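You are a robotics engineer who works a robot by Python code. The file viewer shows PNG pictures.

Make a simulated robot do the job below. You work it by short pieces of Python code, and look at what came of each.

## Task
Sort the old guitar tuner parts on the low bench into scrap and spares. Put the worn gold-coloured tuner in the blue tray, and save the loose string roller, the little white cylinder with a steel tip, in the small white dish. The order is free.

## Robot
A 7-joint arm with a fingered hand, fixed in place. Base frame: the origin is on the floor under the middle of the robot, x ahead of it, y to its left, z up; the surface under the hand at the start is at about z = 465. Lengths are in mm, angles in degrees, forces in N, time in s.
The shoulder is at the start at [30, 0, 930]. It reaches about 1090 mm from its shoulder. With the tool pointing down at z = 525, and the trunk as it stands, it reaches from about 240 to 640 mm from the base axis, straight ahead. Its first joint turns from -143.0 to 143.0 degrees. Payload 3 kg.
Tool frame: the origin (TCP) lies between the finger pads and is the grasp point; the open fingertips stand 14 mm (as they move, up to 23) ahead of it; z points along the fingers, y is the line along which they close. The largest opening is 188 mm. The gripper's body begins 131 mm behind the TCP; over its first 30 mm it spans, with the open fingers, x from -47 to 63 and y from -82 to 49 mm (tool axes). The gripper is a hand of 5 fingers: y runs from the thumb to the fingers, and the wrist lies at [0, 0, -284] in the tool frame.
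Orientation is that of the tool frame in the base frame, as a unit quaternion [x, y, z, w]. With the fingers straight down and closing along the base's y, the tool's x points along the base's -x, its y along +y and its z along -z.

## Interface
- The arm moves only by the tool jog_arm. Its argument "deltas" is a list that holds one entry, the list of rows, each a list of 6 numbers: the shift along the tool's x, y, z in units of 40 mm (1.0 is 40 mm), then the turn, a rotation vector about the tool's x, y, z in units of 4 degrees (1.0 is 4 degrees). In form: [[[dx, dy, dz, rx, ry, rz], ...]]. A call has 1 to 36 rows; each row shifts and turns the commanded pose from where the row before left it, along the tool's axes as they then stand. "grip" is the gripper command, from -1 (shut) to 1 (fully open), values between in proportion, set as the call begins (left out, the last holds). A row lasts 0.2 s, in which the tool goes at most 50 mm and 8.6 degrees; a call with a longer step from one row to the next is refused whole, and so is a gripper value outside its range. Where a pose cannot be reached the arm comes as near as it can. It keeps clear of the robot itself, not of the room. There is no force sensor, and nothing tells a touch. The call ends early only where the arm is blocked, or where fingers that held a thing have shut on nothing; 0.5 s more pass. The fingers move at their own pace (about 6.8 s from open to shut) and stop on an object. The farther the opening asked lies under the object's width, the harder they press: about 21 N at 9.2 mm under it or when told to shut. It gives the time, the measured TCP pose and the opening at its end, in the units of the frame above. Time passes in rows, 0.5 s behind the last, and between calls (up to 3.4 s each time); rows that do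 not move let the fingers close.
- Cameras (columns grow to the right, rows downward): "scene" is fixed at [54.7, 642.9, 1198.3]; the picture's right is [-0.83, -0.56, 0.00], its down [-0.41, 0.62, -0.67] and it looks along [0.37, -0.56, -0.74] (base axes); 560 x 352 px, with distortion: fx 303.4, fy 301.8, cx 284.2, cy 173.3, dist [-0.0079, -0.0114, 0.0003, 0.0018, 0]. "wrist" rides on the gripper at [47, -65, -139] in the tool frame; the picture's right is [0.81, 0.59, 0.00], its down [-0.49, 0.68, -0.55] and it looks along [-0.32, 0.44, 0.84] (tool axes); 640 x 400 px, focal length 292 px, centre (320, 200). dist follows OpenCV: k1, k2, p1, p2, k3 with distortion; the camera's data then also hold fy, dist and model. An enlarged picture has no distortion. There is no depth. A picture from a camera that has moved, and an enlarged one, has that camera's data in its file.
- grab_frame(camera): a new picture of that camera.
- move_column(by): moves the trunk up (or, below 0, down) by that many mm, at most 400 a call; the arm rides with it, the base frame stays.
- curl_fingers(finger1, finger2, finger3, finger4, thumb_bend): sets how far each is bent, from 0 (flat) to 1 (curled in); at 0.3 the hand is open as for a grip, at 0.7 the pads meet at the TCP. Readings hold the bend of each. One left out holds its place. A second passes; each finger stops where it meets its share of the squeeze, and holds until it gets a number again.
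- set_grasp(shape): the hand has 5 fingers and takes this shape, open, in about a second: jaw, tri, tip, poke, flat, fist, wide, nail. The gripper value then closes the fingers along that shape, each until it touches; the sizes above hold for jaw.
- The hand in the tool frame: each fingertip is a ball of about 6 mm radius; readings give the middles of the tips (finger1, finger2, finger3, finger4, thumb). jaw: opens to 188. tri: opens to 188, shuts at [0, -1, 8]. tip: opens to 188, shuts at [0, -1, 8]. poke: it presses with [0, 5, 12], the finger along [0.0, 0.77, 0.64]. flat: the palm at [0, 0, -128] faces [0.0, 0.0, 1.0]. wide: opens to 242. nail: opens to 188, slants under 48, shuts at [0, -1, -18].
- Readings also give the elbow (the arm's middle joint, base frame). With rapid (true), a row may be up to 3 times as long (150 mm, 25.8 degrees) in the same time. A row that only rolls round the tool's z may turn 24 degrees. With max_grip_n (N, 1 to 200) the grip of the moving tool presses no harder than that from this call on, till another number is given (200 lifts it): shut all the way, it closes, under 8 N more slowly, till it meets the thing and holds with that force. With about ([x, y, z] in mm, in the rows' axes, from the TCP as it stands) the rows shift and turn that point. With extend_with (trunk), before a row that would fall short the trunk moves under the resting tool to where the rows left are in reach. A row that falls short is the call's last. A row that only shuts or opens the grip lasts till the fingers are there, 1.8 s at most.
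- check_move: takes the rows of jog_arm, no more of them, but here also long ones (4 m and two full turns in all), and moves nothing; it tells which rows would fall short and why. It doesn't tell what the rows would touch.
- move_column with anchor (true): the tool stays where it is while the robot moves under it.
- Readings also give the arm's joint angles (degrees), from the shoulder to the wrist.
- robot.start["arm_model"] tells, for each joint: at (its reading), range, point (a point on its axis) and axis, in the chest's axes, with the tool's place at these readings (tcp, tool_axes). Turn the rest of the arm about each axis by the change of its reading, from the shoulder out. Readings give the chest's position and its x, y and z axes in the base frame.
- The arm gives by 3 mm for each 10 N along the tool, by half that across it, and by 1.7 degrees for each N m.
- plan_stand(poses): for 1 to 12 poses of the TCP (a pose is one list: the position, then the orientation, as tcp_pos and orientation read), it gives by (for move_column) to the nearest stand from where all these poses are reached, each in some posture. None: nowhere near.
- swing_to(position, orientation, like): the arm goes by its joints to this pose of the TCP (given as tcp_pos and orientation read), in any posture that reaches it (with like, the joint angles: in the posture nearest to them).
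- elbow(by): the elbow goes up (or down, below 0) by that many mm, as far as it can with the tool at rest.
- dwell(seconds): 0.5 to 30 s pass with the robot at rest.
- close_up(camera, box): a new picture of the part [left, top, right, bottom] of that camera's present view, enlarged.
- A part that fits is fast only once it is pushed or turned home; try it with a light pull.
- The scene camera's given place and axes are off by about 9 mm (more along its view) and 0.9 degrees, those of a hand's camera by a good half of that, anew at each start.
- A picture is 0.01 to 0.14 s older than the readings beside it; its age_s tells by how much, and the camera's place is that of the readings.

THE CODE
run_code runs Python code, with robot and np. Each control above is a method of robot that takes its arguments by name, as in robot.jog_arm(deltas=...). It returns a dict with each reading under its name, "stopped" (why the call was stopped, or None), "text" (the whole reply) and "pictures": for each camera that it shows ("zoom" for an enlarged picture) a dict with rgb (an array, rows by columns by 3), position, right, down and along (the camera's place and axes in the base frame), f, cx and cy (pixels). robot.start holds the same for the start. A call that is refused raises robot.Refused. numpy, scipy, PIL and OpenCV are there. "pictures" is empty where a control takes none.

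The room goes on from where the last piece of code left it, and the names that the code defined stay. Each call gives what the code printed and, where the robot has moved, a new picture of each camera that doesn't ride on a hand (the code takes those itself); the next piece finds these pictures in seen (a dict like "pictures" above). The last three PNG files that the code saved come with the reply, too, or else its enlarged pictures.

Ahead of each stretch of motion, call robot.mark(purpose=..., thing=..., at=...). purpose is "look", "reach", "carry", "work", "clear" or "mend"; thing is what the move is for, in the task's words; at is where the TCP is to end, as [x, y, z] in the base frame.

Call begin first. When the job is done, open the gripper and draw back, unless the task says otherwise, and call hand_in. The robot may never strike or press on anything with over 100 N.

Request:
begin()

```text
The code runs in /workdir/runs/start0.
time: 0.0
tcp_pos: [451.8, 219.2, 792.7]
orientation: [0.0, 1.0, -0.001, 0.0]
finger_gap: 187.9
shape: jaw
bend: [0.3, 0.3, 0.3, 0.3, 0.3]
fingertips: [[94.7, -30.3, 8.0], [58.8, 81.4, 7.8], [-59.3, 81.2, 8.2], [-95.2, -31.7, 7.9], [-0.5, -99.4, 7.9]]
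joint angles: [-31.7, 14.3, 4.9, 22.4, -9.7, 15.9, -58.4]
elbow: [335.9, 143.8, 1263.6]
trunk travel left (down, up): [-38.0, 452.0]
chest position: [-0.2, -0.6, 1015.0]
chest axes: [[1.0, 0.0, 0.0], [0.0, 1.0, 0.0], [0.0, 0.0, 1.0]]
at 0 s; pictures: scene
```

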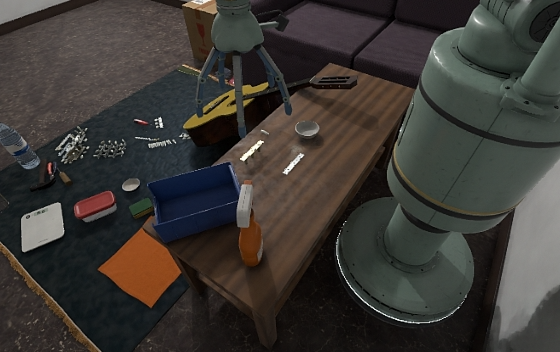

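```python
from PIL import Image
print({k:v for k,v in robot.start.items() if k not in ('pictures',)})
def save(p,name,scale=1):
    im=Image.fromarray(np.asarray(p['rgb']).astype('uint8'))
    if scale!=1: im=im.resize((int(im.width*scale),int(im.height*scale)),Image.LANCZOS)
    im.save(name)
r=robot.close_up(camera='scene',box=[220,105,340,185]); z1=r['pictures']['zoom']; save(z1,'z1.png')
print({k:v for k,v in z1.items() if k!='rgb'}, z1['rgb'].shape)
r=robot.grab_frame(camera='wrist'); w0=r['pictures']['wrist']; save(w0,'w0.png',2)
print({k:v for k,v in w0.items() if k!='rgb'})
r=robot.close_up(camera='scene',box=[120,50,420,290]); z2=r['pictures']['zoom']; save(z2,'z2.png')
```

```text
{'stopped': None, 'text': 'time: 0.0\ntcp_pos: [451.8, 219.2, 792.7]\norientation: [0.0, 1.0, -0.001, 0.0]\nfinger_gap: 187.9\nshape: jaw\nbend: [0.3, 0.3, 0.3, 0.3, 0.3]\nfingertips: [[94.7, -30.3, 8.0], [58.8, 81.4, 7.8], [-59.3, 81.2, 8.2], [-95.2, -31.7, 7.9], [-0.5, -99.4, 7.9]]\njoint angles: [-31.7, 14.3, 4.9, 22.4, -9.7, 15.9, -58.4]\nelbow: [335.9, 143.8, 1263.6]\ntrunk travel left (down, up): [-38.0, 452.0]\nchest position: [-0.2, -0.6, 1015.0]\nchest axes: [[1.0, 0.0, 0.0], [0.0, 1.0, 0.0], [0.0, 0.0, 1.0]]', 'time': 0.0, 'tcp_pos': [451.8, 219.2, 792.7], 'orientation': [0.0, 1.0, -0.001, 0.0], 'finger_gap': 187.9, 'shape': 'jaw', 'bend': [0.3, 0.3, 0.3, 0.3, 0.3], 'fingertips': [[94.7, -30.3, 8.0], [58.8, 81.4, 7.8], [-59.3, 81.2, 8.2], [-95.2, -31.7, 7.9], [-0.5, -99.4, 7.9]], 'joint angles': [-31.7, 14.3, 4.9, 22.4, -9.7, 15.9, -58.4], 'elbow': [335.9, 143.8, 1263.6], 'trunk travel left (down, up)': [-38.0, 452.0], 'chest position': [-0.2, -0.6, 1015.0], 'chest axes': [[1.0, 0.0, 0.0], [0.0, 1.0, 0.0], [0.0, 0.0, 1.0]], 'arm_model': {'at': [-31.74, 14.28, 4.9, 22.39, -9.73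, 15.86, -58.36], 'range': [[-141.0, 141.0], [-24.0, 37.0], [-36.0, 36.0], [-17.0, 37.0], [-164.0, 164.0], [-39.0, 39.0], [-172.0, 172.0]], 'point': [[30.0, 0.0, -85.0], [67.4, 23.1, 112.0], [140.1, 62.0, 200.7], [336.7, 147.0, 250.3], [374.8, 170.5, 209.4], [451.5, 217.7, 61.6], [451.5, 217.7, 1.6]], 'axis': [[0.0, 0.0, -1.0], [-1.5784, 2.5512, 0.0], [1.2469, 0.7714, -1.3603], [-1.6798, 3.5957, 0.4994], [0.6287, 0.3874, -0.6743], [-1.5735, 2.5542, 0.0002], [0.0, 0.0001, -1.0]], 'slides': [False, False, False, False, False, False, False], 'tcp': [451.5, 217.7, -222.3], 'tool_axes': [[-1.0, 0.0, 0.0], [0.0, 1.0, 0.0001], [0.0, 0.0001, -1.0]]}}
{'position': array([  54.7,  642.9, 1198.3]), 'right': array([-0.8306, -0.5569,  0.    ]), 'down': array([-0.4142,  0.6177, -0.6684]), 'along': array([ 0.3723, -0.5552, -0.7438]), 'f': 1318.5, 'cx': 298.7, 'cy': 298.7, 'age_s': 0.081} (350, 560, 3)
{'position': array([404.2, 154.1, 930.3]), 'right': array([-8.090e-01,  5.878e-01, -6.000e-04]), 'down': array([0.4925, 0.6784, 0.5452]), 'along': array([ 0.3208,  0.4407, -0.8383]), 'f': 291.5, 'cx': 320.0, 'cy': 200.0, 'age_s': 0.044}
at 0 s; pictures: z1.png, w0.png, z2.png
```

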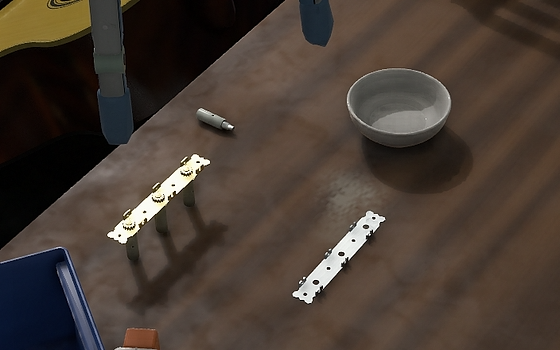

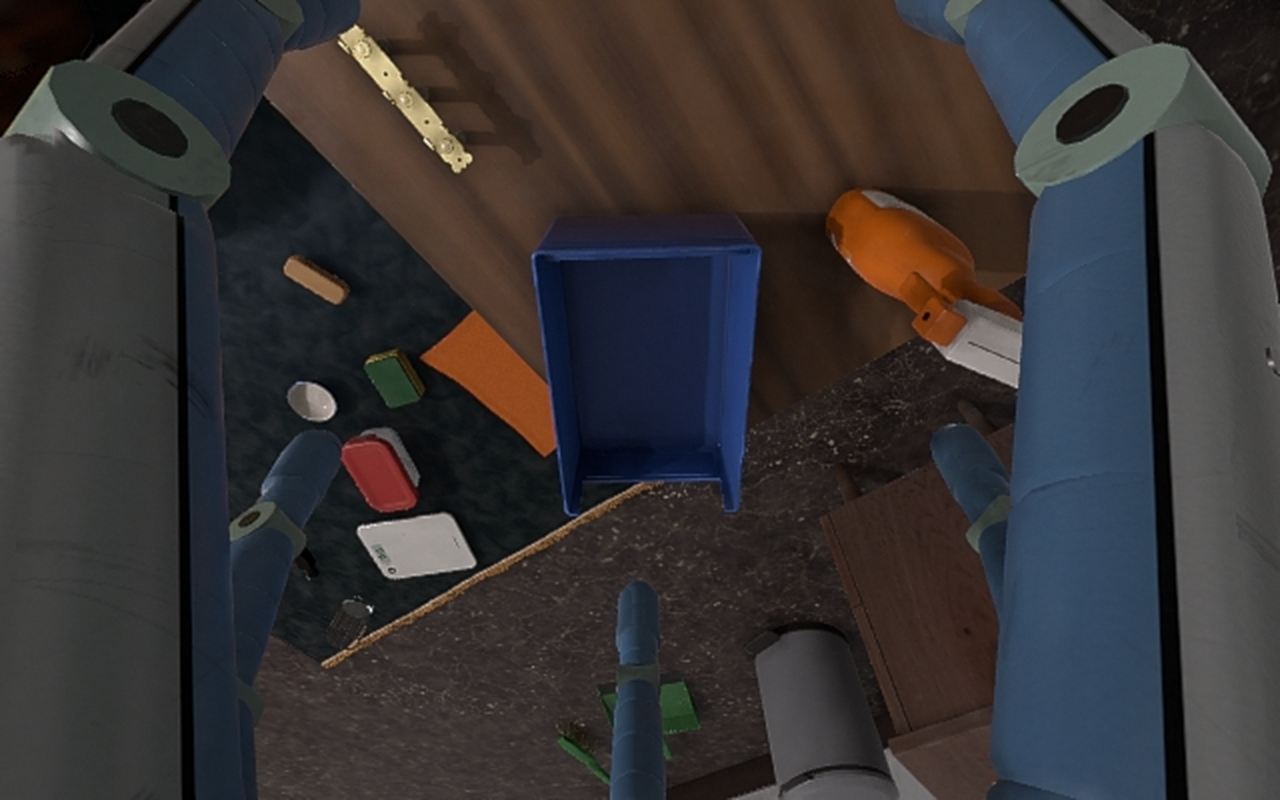

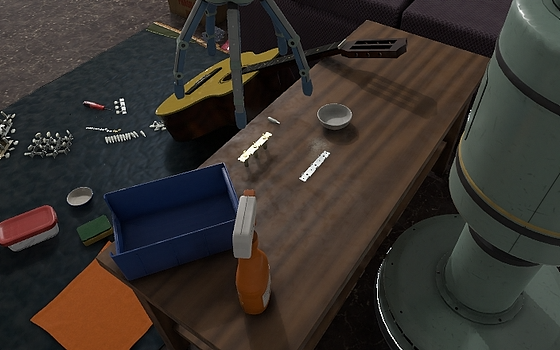

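```python
r=robot.close_up(camera='scene',box=[232,132,282,177]); zs_t=r['pictures']['zoom']; save(zs_t,'a.png',2)
print({k:v for k,v in zs_t.items() if k!='rgb'}, zs_t['rgb'].shape)
r=robot.close_up(camera='scene',box=[250,120,282,142]); zs_r=r['pictures']['zoom']; save(zs_r,'b.png',2)
print({k:v for k,v in zs_r.items() if k!='rgb'}, zs_r['rgb'].shape)
r=robot.close_up(camera='wrist',box=[145,0,295,100]); zw_t=r['pictures']['zoom']; save(zw_t,'c.png',2)
print({k:v for k,v in zw_t.items() if k!='rgb'}, zw_t['rgb'].shape)
```

```text
{'position': array([  54.7,  642.9, 1198.3]), 'right': array([-0.8306, -0.5569,  0.    ]), 'down': array([-0.4142,  0.6177, -0.6684]), 'along': array([ 0.3723, -0.5552, -0.7438]), 'f': 2341.4, 'cx': 490.1, 'cy': 320.9, 'age_s': 0.081} (350, 560, 3)
{'position': array([  54.7,  642.9, 1198.3]), 'right': array([-0.8306, -0.5569,  0.    ]), 'down': array([-0.4142,  0.6177, -0.6684]), 'along': array([ 0.3723, -0.5552, -0.7438]), 'f': 4521.0, 'cx': 551.6, 'cy': 808.7, 'age_s': 0.081} (350, 560, 3)
{'position': array([404.2, 154.1, 930.3]), 'right': array([-8.090e-01,  5.878e-01, -6.000e-04]), 'down': array([0.4925, 0.6784, 0.5452]), 'along': array([ 0.3208,  0.4407, -0.8383]), 'f': 1166.2, 'cx': 720.0, 'cy': 800.0, 'age_s': 0.044} (400, 640, 3)
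at 0 s; pictures: a.png, b.png, c.png
```

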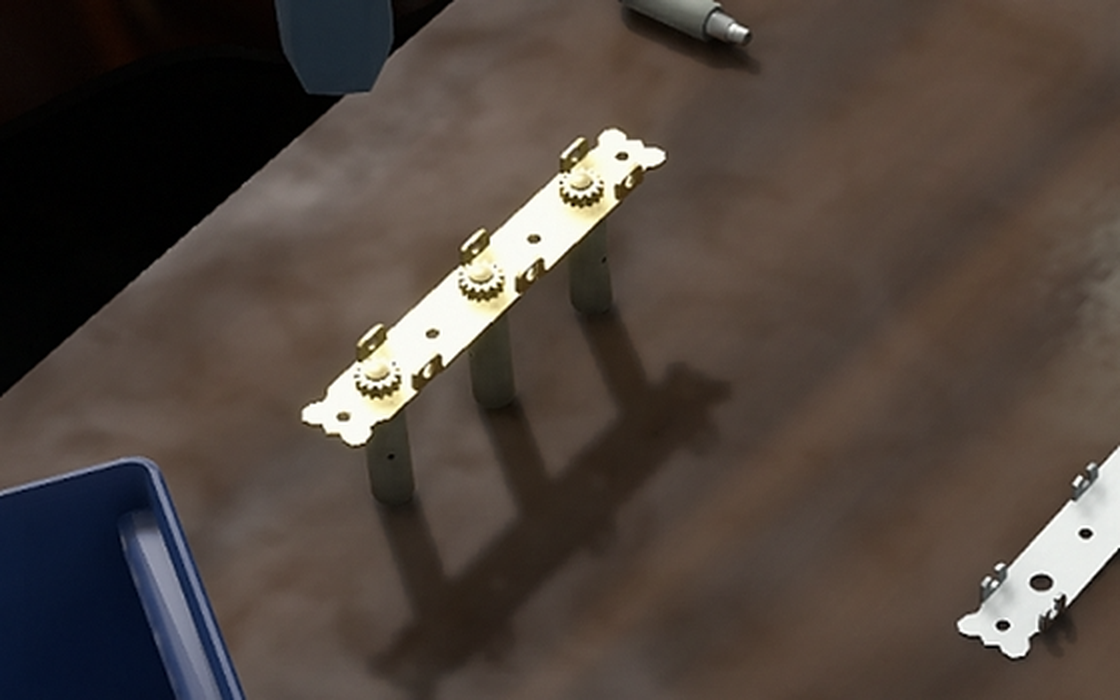

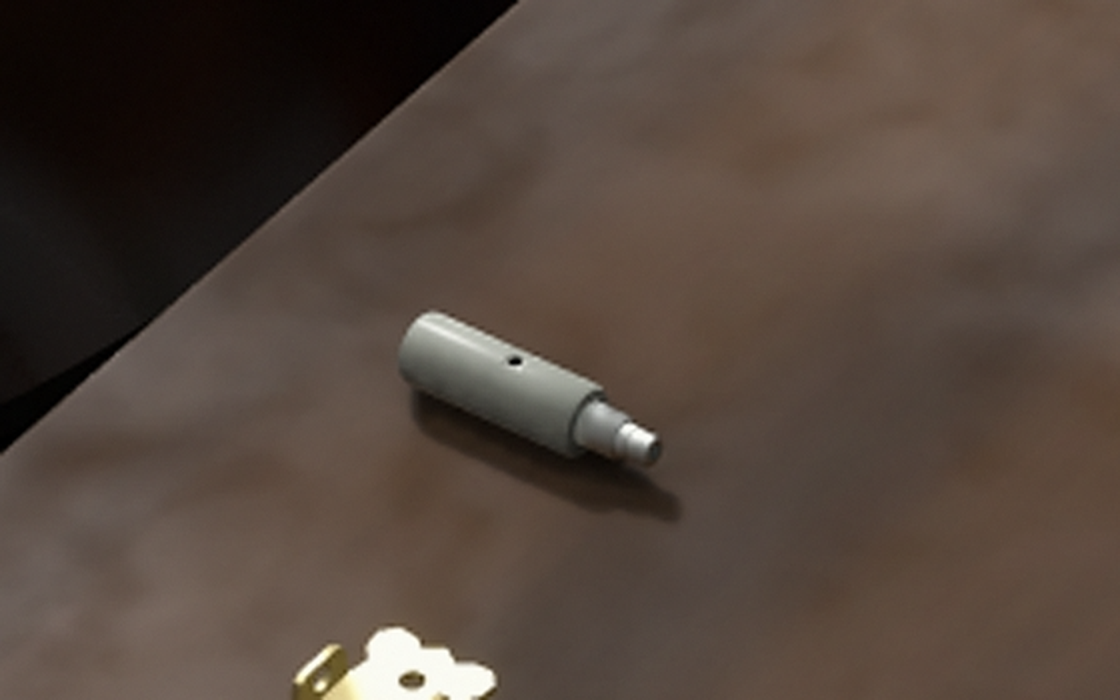

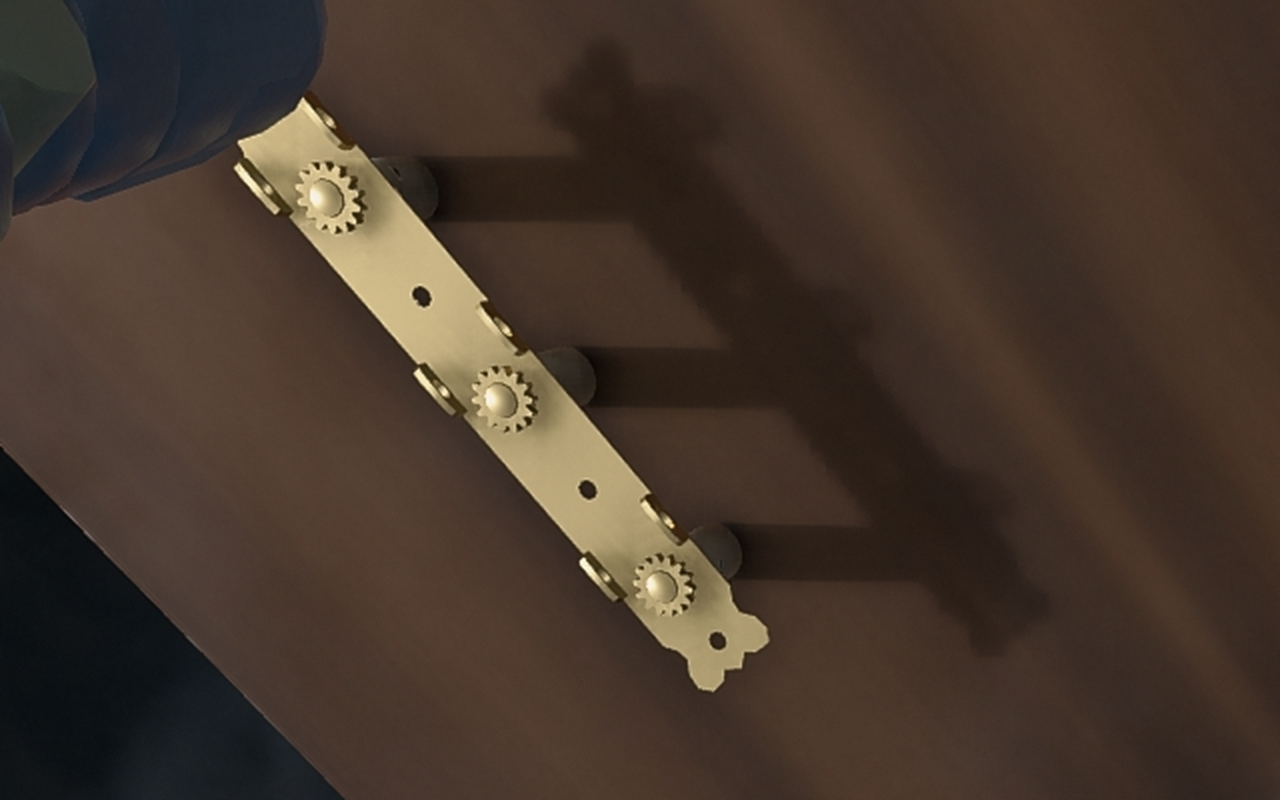

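```python
def ray(p,u,v,s=1):
    u=(u+0.5)/s-0.5 if s!=1 else u; v=(v+0.5)/s-0.5 if s!=1 else v
    d=np.array(p['along'])+np.array(p['right'])*(u-p['cx'])/p['f']+np.array(p['down'])*(v-p['cy'])/p['f']
    return np.array(p['position'],float), d/np.linalg.norm(d)
def onz(p,u,v,z,s=1):
    o,d=ray(p,u,v,s); return o+d*(z-o[2])/d[2]
def tri(rays):
    A=np.zeros((3,3));b=np.zeros(3)
    for o,d in rays:
        M=np.eye(3)-np.outer(d,d);A+=M;b+=M@o
    x=np.linalg.solve(A,b)
    return x,[float(np.linalg.norm(np.cross(x-o,d))) for o,d in rays]
def proj(p,X,s=1):
    d=np.array(X,float)-p['position']; z=d@p['along']
    return np.array([p['cx']+p['f']*(d@p['right'])/z, p['cy']+p['f']*(d@p['down'])/z])*s
np.set_printoptions(precision=1,suppress=True)
S=[(343,416),(432,333),(533,239),(377,371),(481,272),(581,180),(392,490),(493,393),(591,300)]
W=[(717,640),(587,489),(421,296),(660,586),(500,400),(325,198),(714,551),(566,378),(408,189)]
for s,w in zip(S,W):
    print(tri([ray(zs_t,*s,2),ray(zw_t,*w,2)]), onz(zs_t,*s,465,2), onz(zw_t,*w,465,2))
print('roller',onz(zs_r,418,345,470,2),onz(zs_r,586,421,470,2),onz(zs_r,653,449,470,2))
print('dish',onz(z1,399,100,495),onz(z1,347,100,495),onz(z1,451,102,495))
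print('silver',onz(z1,305,294,466),onz(z1,372,218,466))
r=robot.close_up(camera='scene',box=[135,150,275,275]); zs_b=r['pictures']['zoom']; save(zs_b,'a.png',2)
r=robot.close_up(camera='wrist',box=[190,95,460,265]); zw_b=r['pictures']['zoom']; save(zw_b,'b.png',2)
r=robot.close_up(camera='scene',box=[285,114,330,146]); zs_d=r['pictures']['zoom']; save(zs_d,'c.png',2)
```

```text
(array([551.3, 144.9, 501.8]), [1.7535751064273972, 1.753575106427442]) [575.6 118.1 465. ] [565.7 144.9 465. ]
(array([551.5, 115.1, 501.8]), [1.9881860739745971, 1.9881860739745458]) [575.6  86.6 465. ] [566.2 112.7 465. ]
(array([551.9,  79.7, 501.3]), [2.1847518725118187, 2.184751872511977]) [575.5  49.7 465. ] [566.6  74.4 465. ]
(array([551.5, 133.1, 505.3]), [1.9417461626089765, 1.9417461626088803]) [578.2 102.9 465. ] [567.5 132.  465. ]
(array([551.4,  98. , 506.2]), [2.1441518470875796, 2.1441518470875405]) [578.6  64.9 465. ] [567.9  93.6 465. ]
(array([551.9,  62.5, 505.5]), [2.457156718084731, 2.4571567180847995]) [578.4  27.7 465. ] [568.5  55.  465. ]
(array([552. , 132.9, 468.7]), [1.955922301106348, 1.9559223011061653]) [552.5 129.8 465. ] [555.  133.6 465. ]
(array([552.4,  97.5, 468.6]), [2.306095096199094, 2.306095096199161]) [552.6  94.  465. ] [555.7  98.1 465. ]
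(array([552.5,  62. , 468.5]), [2.515936614128777, 2.5159366141288655]) [552.4  58.3 465. ] [555.9  62.5 465. ]
roller [608.  -29.6 470. ] [582.2 -29.6 470. ] [572.3 -29.9 470. ]
dish [ 461.  -112.4  495. ] [496.9 -88.4 495. ] [ 423.9 -134.2  495. ]
silver [420.   89.7 466. ] [420.9  -7.2 466. ]
at 0 s; pictures: a.png, b.png, c.png
```

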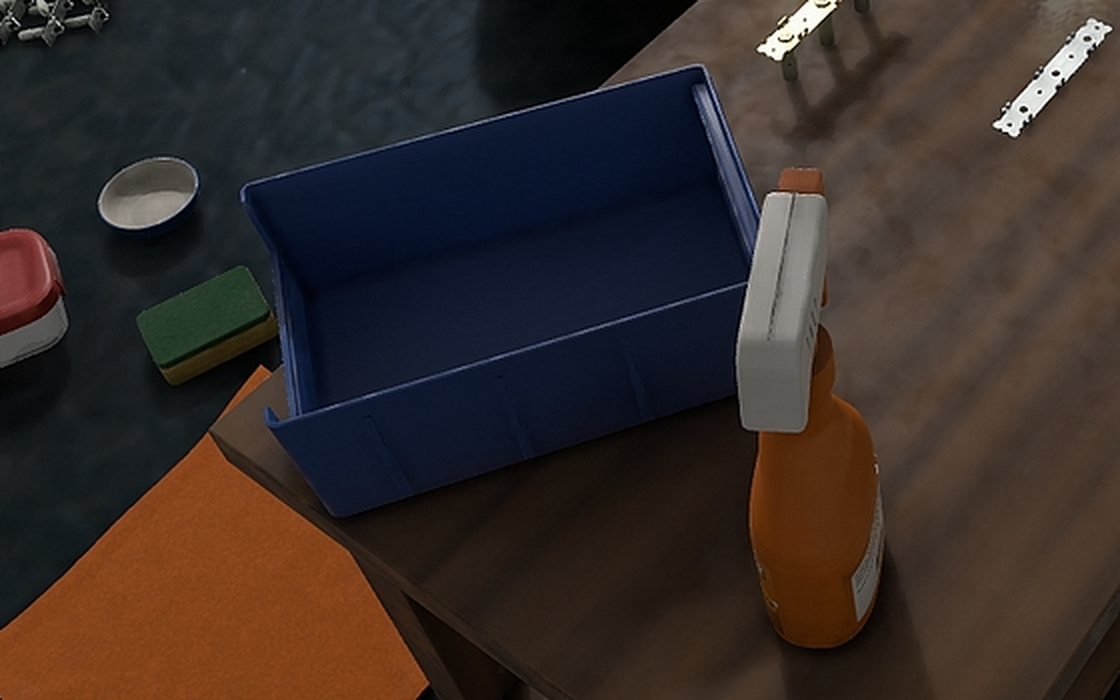

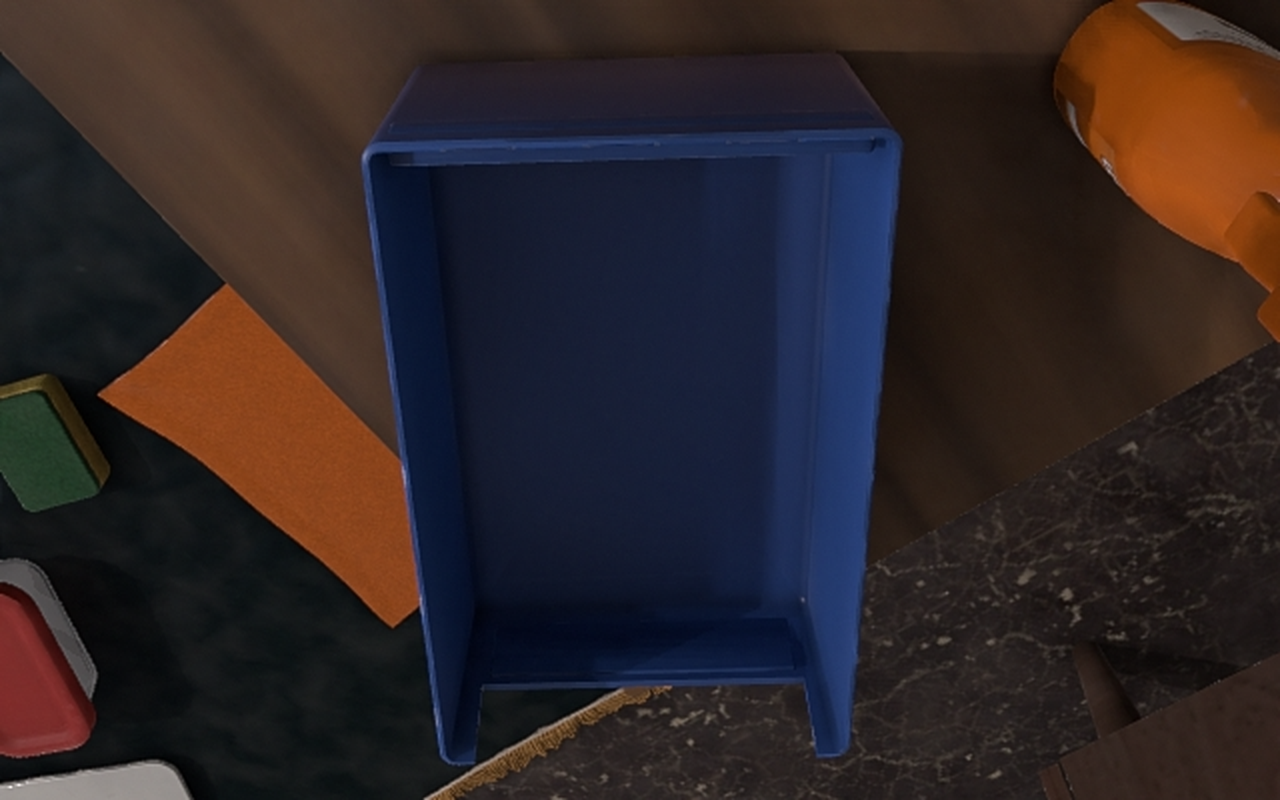

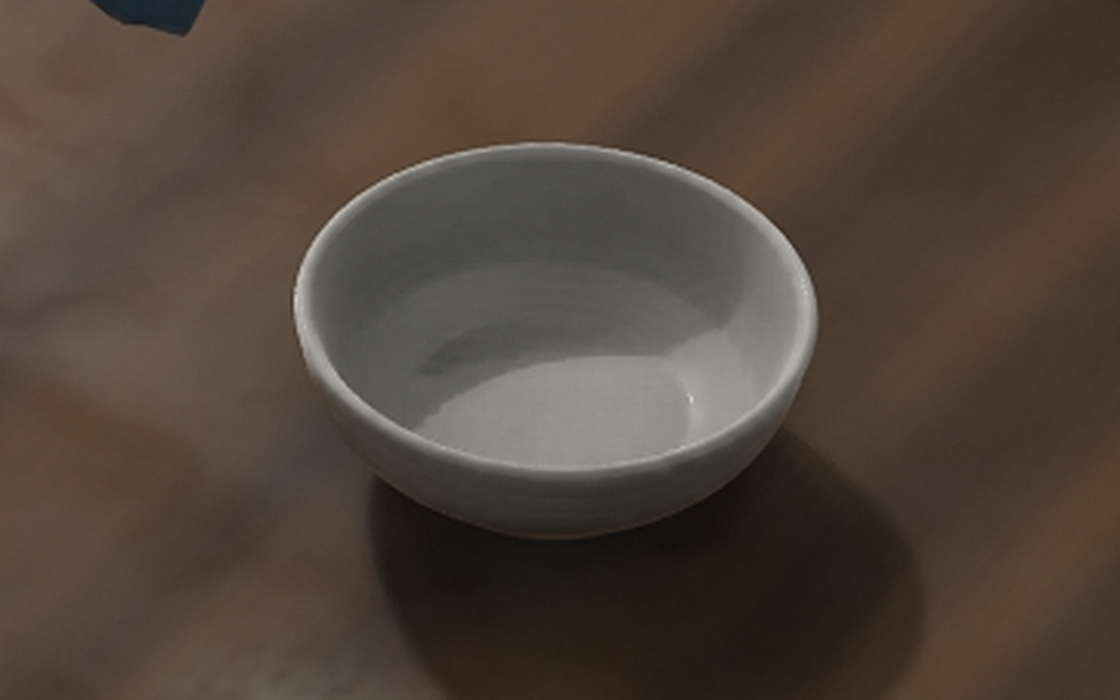

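```python
print('rim back-left',tri([ray(zs_b,704,66,2),ray(zw_b,366,150,2)]))
print('rim front-left',tri([ray(zs_b,243,187,2),ray(zw_b,443,762,2)]))
print('rim front-right',tri([ray(zs_b,272,424,2),ray(zw_b,848,753,2)]))
for nm,uv in dict(bl=(366,150),br=(899,133),fl=(443,762),fr=(848,753)).items():
    print(nm,onz(zw_b,*uv,543,2))
for nm,uv in dict(bl=(418,66),br=(840,54),fl=(478,612),fr=(803,603)).items():
    print('floor',nm,onz(zw_b,*uv,467,2))
print('scene bottom fr',onz(zs_b,338,518,467,2))
print('bottle base',onz(zs_b,818,600,467,2), onz(w0,860,225,467,2))
print('bottle nozzle',tri([ray(zs_b,802,175,2),ray(w0,930,330,2)]))
print('bench edge',onz(zs_r,0,455,467,2),onz(zs_r,520,0,467,2),onz(zw_t,0,445,467,2),onz(zw_t,345,800,467,2))
r=robot.close_up(camera='scene',box=[175,0,315,145]); save(r['pictures']['zoom'],'a.png',2)
r=robot.close_up(camera='scene',box=[230,55,370,145]); zs_g=r['pictures']['zoom'];save(zs_g,'b.png',2)
```

```text
rim back-left (array([533.8, 215.3, 558.7]), [1.9008054897044688, 1.9008054897044937])
rim front-left (array([667.2, 406.7, 559.1]), [0.3160018076324931, 0.3160018076325614])
rim front-right (array([544.2, 490.3, 560.1]), [0.512218752616709, 0.5122187526166778])
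bl [541.2 218.7 543. ]
br [413.9 305.  543. ]
fl [679.  417.8 543. ]
fr [550.1 505.4 543. ]
floor bl [534.7 220.  467. ]
floor br [418.4 299.6 467. ]
floor fl [664.5 411.1 467. ]
floor fr [549.8 488.5 467. ]
scene bottom fr [547.5 485.8 467. ]
bottle base [327.8 389.9 467. ] [343.2 365.6 467. ]
bottle nozzle (array([365. , 326.9, 688.3]), [2.033978905420024, 2.033978905420035])
bench edge [640.5  13.  467. ] [640.5 -94.9 467. ] [645.2  46.  467. ] [644.5 123.3 467. ]
at 0 s; pictures: a.png, b.png
```

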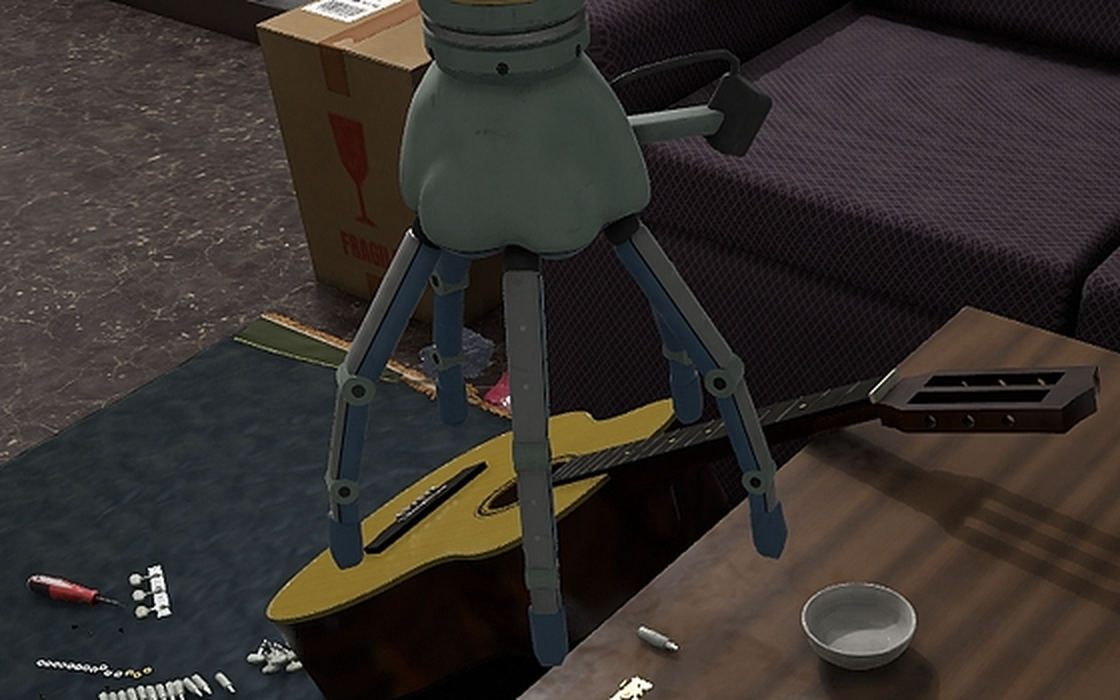

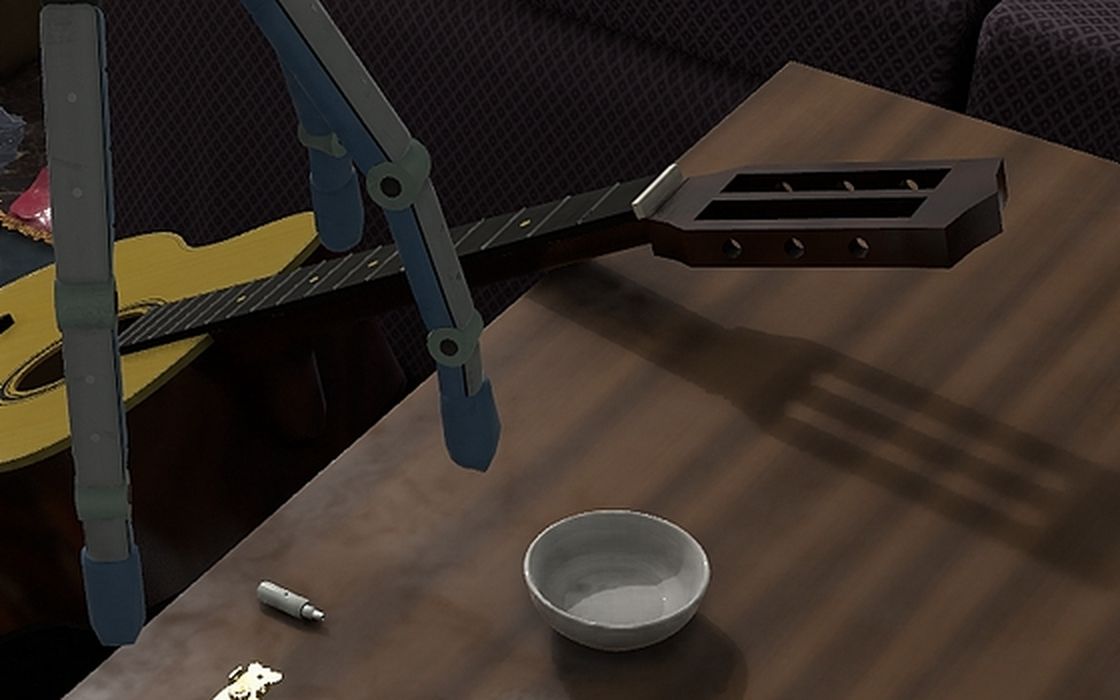

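```python
from scipy.spatial.transform import Rotation as Rot, Slerp
def Ryaw(a):
    a=np.radians(a); y=np.array([np.cos(a),np.sin(a),0]); z=np.array([0,0,-1.]); return Rot.from_matrix(np.c_[np.cross(y,z),y,z])
state=dict(robot.start)
def cur(): return np.array(state['tcp_pos'],float),Rot.from_quat(state['orientation'])
def rows_from(poses,p0=None,R0=None):
    if p0 is None: p0,R0=cur()
    rows=[]
    for p,R in poses:
        d=R0.inv().apply(np.array(p,float)-p0)/40; w=np.degrees((R0.inv()*R).as_rotvec())/4
        rows.append([float(x) for x in np.r_[d,w]]); p0,R0=np.array(p,float),R
    return rows
seq=[((552,98,570),Ryaw(0)),((552,98,494),Ryaw(0)),((552,98,620),Ryaw(0)),((543,347,620),Ryaw(-35)),((543,347,496),Ryaw(-35)),((543,347,620),Ryaw(-35)),((594,-28,560),Ryaw(-90)),((594,-28,460),Ryaw(-90)),((594,-28,540),Ryaw(-90)),((461,-112,540),Ryaw(-90)),((461,-112,470),Ryaw(-90))]
print(robot.check_move(deltas=[rows_from(seq)])['text'])
print(robot.plan_stand(poses=[list(map(float,p))+list(map(float,R.as_quat())) for p,R in seq])['text'])
```

```text
would fall short: row 5 (row 5: joint 2 at its end (1 is at the shoulder); short by 40.0 mm and 0.0 degrees; another posture of the arm reaches the last pose; with extend_with the robot looks for a place from which the rows are in reach)
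fingertips at the last pose, as now bent (base frame): [[556.0, -82.0, 461.0], [520.0, -194.0, 461.0], [402.0, -194.0, 461.0], [366.0, -82.0, 461.0], [461.0, -13.0, 461.0]]
by: None
at 0 s; pictures: scene
```

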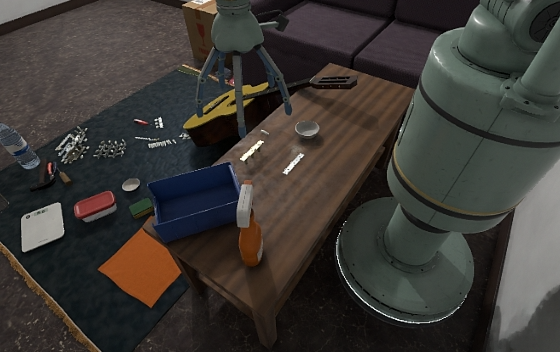

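```python
def P(p,R): return list(map(float,p))+list(map(float,R.as_quat()))
for p,R in seq: print(p,robot.plan_stand(poses=[P(p,R)])['text'])
ax=np.array([0.572,0.82,0]); back=np.array([476,260,0.])
for s in (70,80,90,100,110):
    p=back+ax*s+np.array([4,-3,496])
    print(s,p,np.hypot(*p[:2]).round(),robot.plan_stand(poses=[P(p,Ryaw(-35))])['text'])
    sq=seq[:3]+[(p+[0,0,124],Ryaw(-35)),(p+[0,0,80],Ryaw(-35)),(p+[0,0,40],Ryaw(-35)),(p+[0,0,20],Ryaw(-35)),(p+[0,0,10],Ryaw(-35)),(p,Ryaw(-35))]
    print('   ',robot.check_move(deltas=[rows_from(sq)])['text'].split('\n')[0])
```

```text
(552, 98, 570) by: 0.0
(552, 98, 494) by: 0.0
(552, 98, 620) by: 0.0
(543, 347, 620) by: 0.0
(543, 347, 496) by: None
(543, 347, 620) by: 0.0
(594, -28, 560) by: 0.0
(594, -28, 460) by: 0.0
(594, -28, 540) by: 0.0
(461, -112, 540) by: 0.0
(461, -112, 470) by: 0.0
70 [520.  314.4 496. ] 608.0 by: 0.0
    every row is in reach
80 [525.8 322.6 496. ] 617.0 by: 0.0
    every row is in reach
90 [531.5 330.8 496. ] 626.0 by: None
    every row is in reach
100 [537.2 339.  496. ] 635.0 by: None
    would fall short: row 8, 9 (row 8: joint 2 at its end (1 is at the shoulder); short by 10.0 mm and 0.0 degrees; no clear posture reaches the last pose from here; it does with the tool turned by [15.0, 3.0, 0.0] degrees about the base axes; with extend_with the robot looks for a place from which the rows are in reach)
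110 [542.9 347.2 496. ] 644.0 by: None
    would fall short: row 7, 8, 9 (row 7: joint 2 at its end (1 is at the shoulder); short by 19.0 mm and 0.0 degrees; no clear posture reaches the last pose from here; it does with the tool turned by [15.0, 3.0, 0.0] degrees about the base axes; with extend_with the robot looks for a place from which the rows are in reach)
at 0 s; pictures: scene
```

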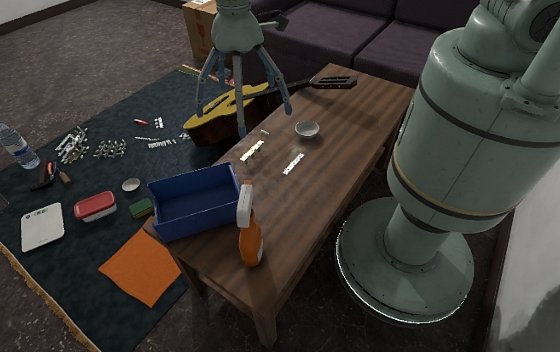

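```python
from scipy.optimize import least_squares
am=robot.start['arm_model']
def fk(q,chest=(0,0,1015.)):
    T=np.eye(4)
    for i in range(7):
        a=np.array(am['axis'][i]);p=np.array(am['point'][i]);R=Rot.from_rotvec(a*np.radians(q[i]-am['at'][i])).as_matrix()
        M=np.eye(4);M[:3,:3]=R;M[:3,3]=p-R@p;T=T@M
    return T[:3,:3]@am['tcp']+T[:3,3]+chest, Rot.from_matrix(T[:3,:3]@np.array(am['tool_axes']).T)
rg=np.array(am['range'])
def ik(p,R,ch=1015.,q0=None):
    q0=np.array(am['at']) if q0 is None else q0
    def f(q):
        pp,RR=fk(q,(0,0,ch)); return np.r_[pp-p,np.degrees((RR*R.inv()).as_rotvec())*5,0.02*q[2]]
    s=least_squares(f,q0,bounds=(rg[:,0],rg[:,1])); return s.x,np.linalg.norm(s.fun[:6]).round(1)
for ch in (1015,985,977):
    for s in (80,90,100,110):
        p=back+ax*s+np.array([4,-3,496]); print(ch,s,ik(p,Ryaw(-35),ch))
print(ik(np.array([640,0,525.]),Ryaw(0)))
print(ik(np.array([594,-28,460.]),Ryaw(-90)))
```

```text
1015 80 (array([-35. ,  34.3,   0.9,   2.4,   0.4,  19.7,  68.1]), np.float64(69.9))
1015 90 (array([-35.4,  34.2,   0.9,   2.4,   0.4,  19.6,  68.5]), np.float64(76.0))
1015 100 (array([-35.7,  34.1,   0.9,   2.4,   0.4,  19.5,  68.8]), np.float64(82.3))
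1015 110 (array([-36. ,  34. ,   0.9,   2.4,   0.4,  19.3,  69.2]), np.float64(88.6))
985 80 (array([-35. ,  33.4,   0.9,   2.4,   0.3,  21.1,  68.1]), np.float64(56.7))
985 90 (array([-35.3,  33.3,   0.9,   2.4,   0.3,  20.9,  68.5]), np.float64(62.9))
985 100 (array([-35.7,  33.2,   0.9,   2.4,   0.3,  20.8,  68.8]), np.float64(69.2))
985 110 (array([-36. ,  33.1,   0.9,   2.4,   0.3,  20.6,  69.1]), np.float64(75.6))
977 80 (array([-35. ,  33.1,   0.9,   2.4,   0.3,  21.4,  68.1]), np.float64(53.4))
977 90 (array([-35.3,  33. ,   0.9,   2.4,   0.3,  21.3,  68.5]), np.float64(59.7))
977 100 (array([-35.7,  33. ,   0.9,   2.4,   0.3,  21.1,  68.8]), np.float64(66.0))
977 110 (array([-36. ,  32.9,   0.9,   2.4,   0.3,  20.9,  69.1]), np.float64(72.3))
(array([-1.9, 33.2,  0.9,  2.4,  0.3, 20.7,  0. ]), np.float64(69.6))
(array([  -9.4,   35.7,    7.2,    9. , -164. ,   -9.8, -107.5]), np.float64(75.9))
at 0 s; pictures: none, as the robot has not moved
```

```python
def Rl(a,l): return Ryaw(a)*Rot.from_rotvec([0,np.radians(l),0])
for l in (2,3,4,5):
  for s in (100,105,110):
    p=back+ax*s+np.array([4,-3,496])
    sq=[((552,98,570),Rl(0,l)),((552,98,496),Rl(0,l)),((552,98,620),Rl(0,l))]+[(p+[0,0,dz],Rl(-35,l)) for dz in (124,80,40,20,10,0)]
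    print(l,s,p,robot.check_move(deltas=[rows_from(sq)])['text'].split('\n')[0][:110], robot.plan_stand(poses=[P(p,Rl(-35,l))])['text'])
print(Rl(-35,4).apply([0,0,1])*100)
```

```text
2 100 [537.2 339.  496. ] every row is in reach by: None
2 105 [540.1 343.1 496. ] would fall short: row 9 (row 9: joint 2 at its end (1 is at the shoulder); short by 12.0 mm and 0.0 degrees; n by: None
2 110 [542.9 347.2 496. ] would fall short: row 8, 9 (row 8: joint 2 at its end (1 is at the shoulder); short by 7.0 mm and 0.0 degrees; by: None
3 100 [537.2 339.  496. ] every row is in reach by: 0.0
3 105 [540.1 343.1 496. ] every row is in reach by: None
3 110 [542.9 347.2 496. ] would fall short: row 9 (row 9: joint 2 at its end (1 is at the shoulder); short by 11.0 mm and 0.0 degrees; n by: None
4 100 [537.2 339.  496. ] every row is in reach by: 0.0
4 105 [540.1 343.1 496. ] every row is in reach by: 0.0
4 110 [542.9 347.2 496. ] every row is in reach by: None
5 100 [537.2 339.  496. ] every row is in reach by: 0.0
5 105 [540.1 343.1 496. ] every row is in reach by: 0.0
5 110 [542.9 347.2 496. ] every row is in reach by: 0.0
[  4.    5.7 -99.8]
at 0 s; pictures: scene
```

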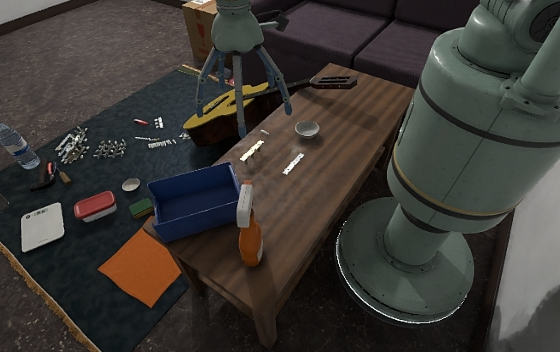

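```python
def ease(t): return t*t*(3-2*t)
def bez(pts,t):
    pts=[np.array(p,float) for p in pts]
    while len(pts)>1: pts=[a+(b-a)*t for a,b in zip(pts[:-1],pts[1:])]
    return pts[0]
def path(ctrl,R1,n,rot=(0,1)):
    p0,R0=cur(); sl=Slerp([0,1],Rot.concatenate([R0,R1]))
    ts=np.linspace(0,1,400); pp=np.array([bez([p0]+list(ctrl),t) for t in ts]); L=np.r_[0,np.cumsum(np.linalg.norm(np.diff(pp,axis=0),axis=1))]
    out=[]
    for i in range(1,n+1):
        s=ease(i/n); t=np.interp(s*L[-1],L,ts)
        out.append((bez([p0]+list(ctrl),t), sl(ease(float(np.clip((i/n-rot[0])/(rot[1]-rot[0]),0,1))))))
    return out
def upd(r,show=True):
    state.update({k:v for k,v in r.items() if k!='pictures'})
    if show: print(r['text'])
    if r['stopped']: print('STOPPED',r['stopped'])
    return r
def go(poses,**kw):
    return upd(robot.jog_arm(deltas=[rows_from(poses)],**kw))
def gval(gap): return 2*gap/188-1
ps=path([(545,105,700),(552,94,562)],Rl(0,4),17)
rw=np.array(rows_from(ps)); print(np.linalg.norm(rw[:,:3],axis=1).max()*40,np.linalg.norm(rw[:,3:],axis=1).max()*4)
robot.mark(purpose='reach',thing='worn gold-coloured tuner',at=[552,98,497])
r=go(ps,grip=gval(118),max_grip_n=10)
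w1=robot.grab_frame(camera='wrist')['pictures']['wrist']; save(w1,'a.png',2); st1=dict(state)
zs1=robot.close_up(camera='scene',box=[190,60,320,185])['pictures']['zoom']; save(zs1,'b.png',2)
```

```text
25.702329164886834 7.938524766138971
time: 3.8
tcp_pos: [551.5, 93.1, 560.9]
orientation: [0.707, 0.706, 0.025, -0.027]
finger_gap: 116.5
shape: jaw
bend: [0.45, 0.45, 0.45, 0.45, 0.45]
fingertips: [[60.6, -20.2, 7.5], [38.3, 52.5, 7.9], [-37.7, 52.7, 7.2], [-61.2, -19.6, 7.9], [0.2, -65.7, 8.1]]
joint angles: [-20.0, 27.9, 9.9, 14.6, 3.4, 12.5, -2.3]
elbow: [442.8, 60.4, 1052.3]
joints allow a turn about the tool's z of: [190.0, -200.0]
trunk travel left (down, up): [-38.0, 452.0]
chest position: [-0.2, -0.6, 1015.0]
chest axes: [[1.0, 0.0, 0.0], [0.0, 1.0, 0.0], [0.0, 0.0, 1.0]]
at 4 s; pictures: scene, a.png, b.png
```

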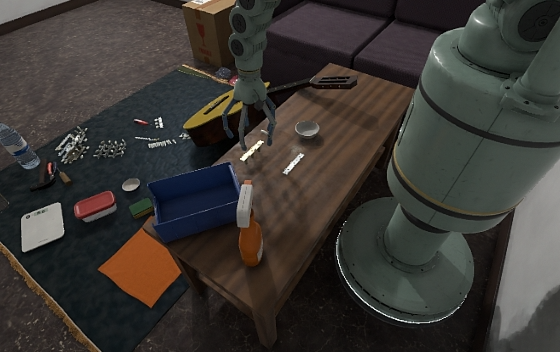

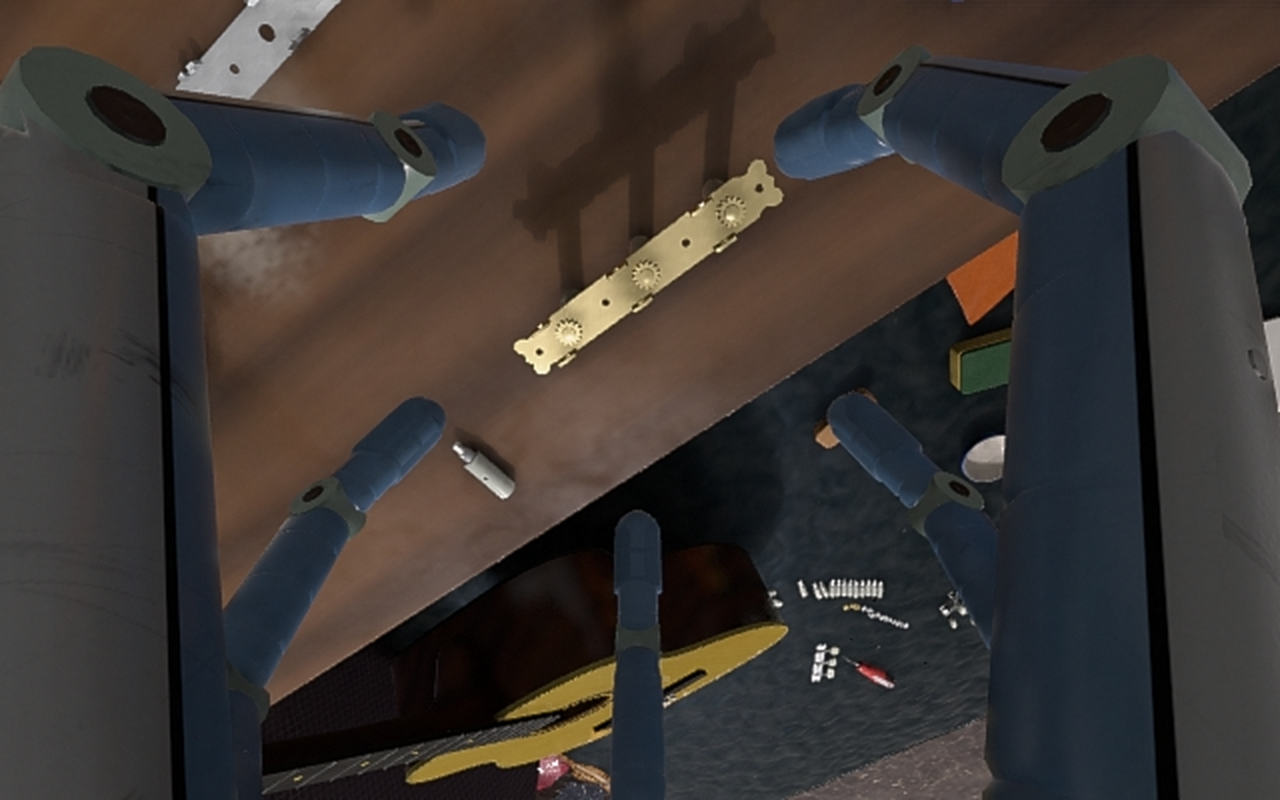

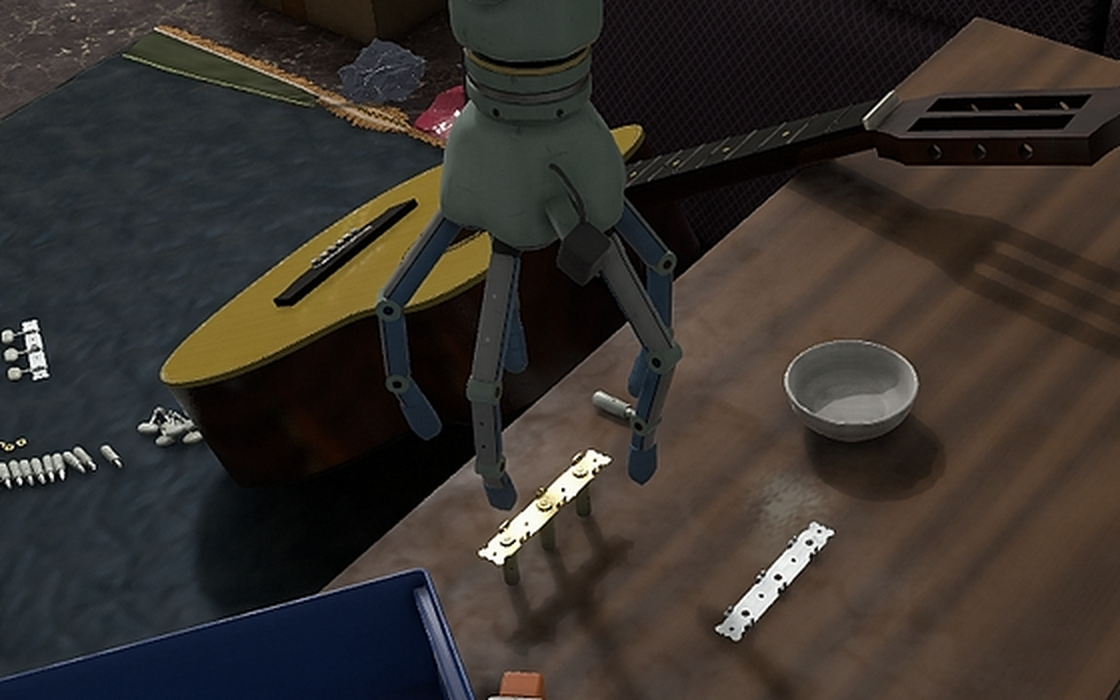

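```python
zw1=robot.close_up(camera='wrist',box=[230,72,422,192])['pictures']['zoom']; save(zw1,'a.png',2)
zw1r=robot.close_up(camera='wrist',box=[185,190,297,260])['pictures']['zoom']; save(zw1r,'b.png',2)
from PIL import ImageDraw
def tips_base(st):
    R=Rot.from_quat(st['orientation']); return np.array(st['tcp_pos'])+R.apply(np.array(st['fingertips']))
def overlay(p,pts,name,s=2,rad=6):
    im=Image.fromarray(p['rgb']).resize((p['rgb'].shape[1]*s,p['rgb'].shape[0]*s),Image.LANCZOS); d=ImageDraw.Draw(im)
    for X in pts:
        u,v=proj(p,X,s); rr=rad*p['f']*s/np.linalg.norm(np.array(X)-p['position'])
        d.ellipse([u-rr,v-rr,u+rr,v+rr],outline=(255,0,0)); d.point([u,v],fill=(255,255,0))
    im.save(name)
zw1f=robot.close_up(camera='wrist',box=[120,40,520,290])['pictures']['zoom']
overlay(zw1f,tips_base(st1),'c.png')
```

```text
at 4 s; pictures: a.png, b.png, c.png
```

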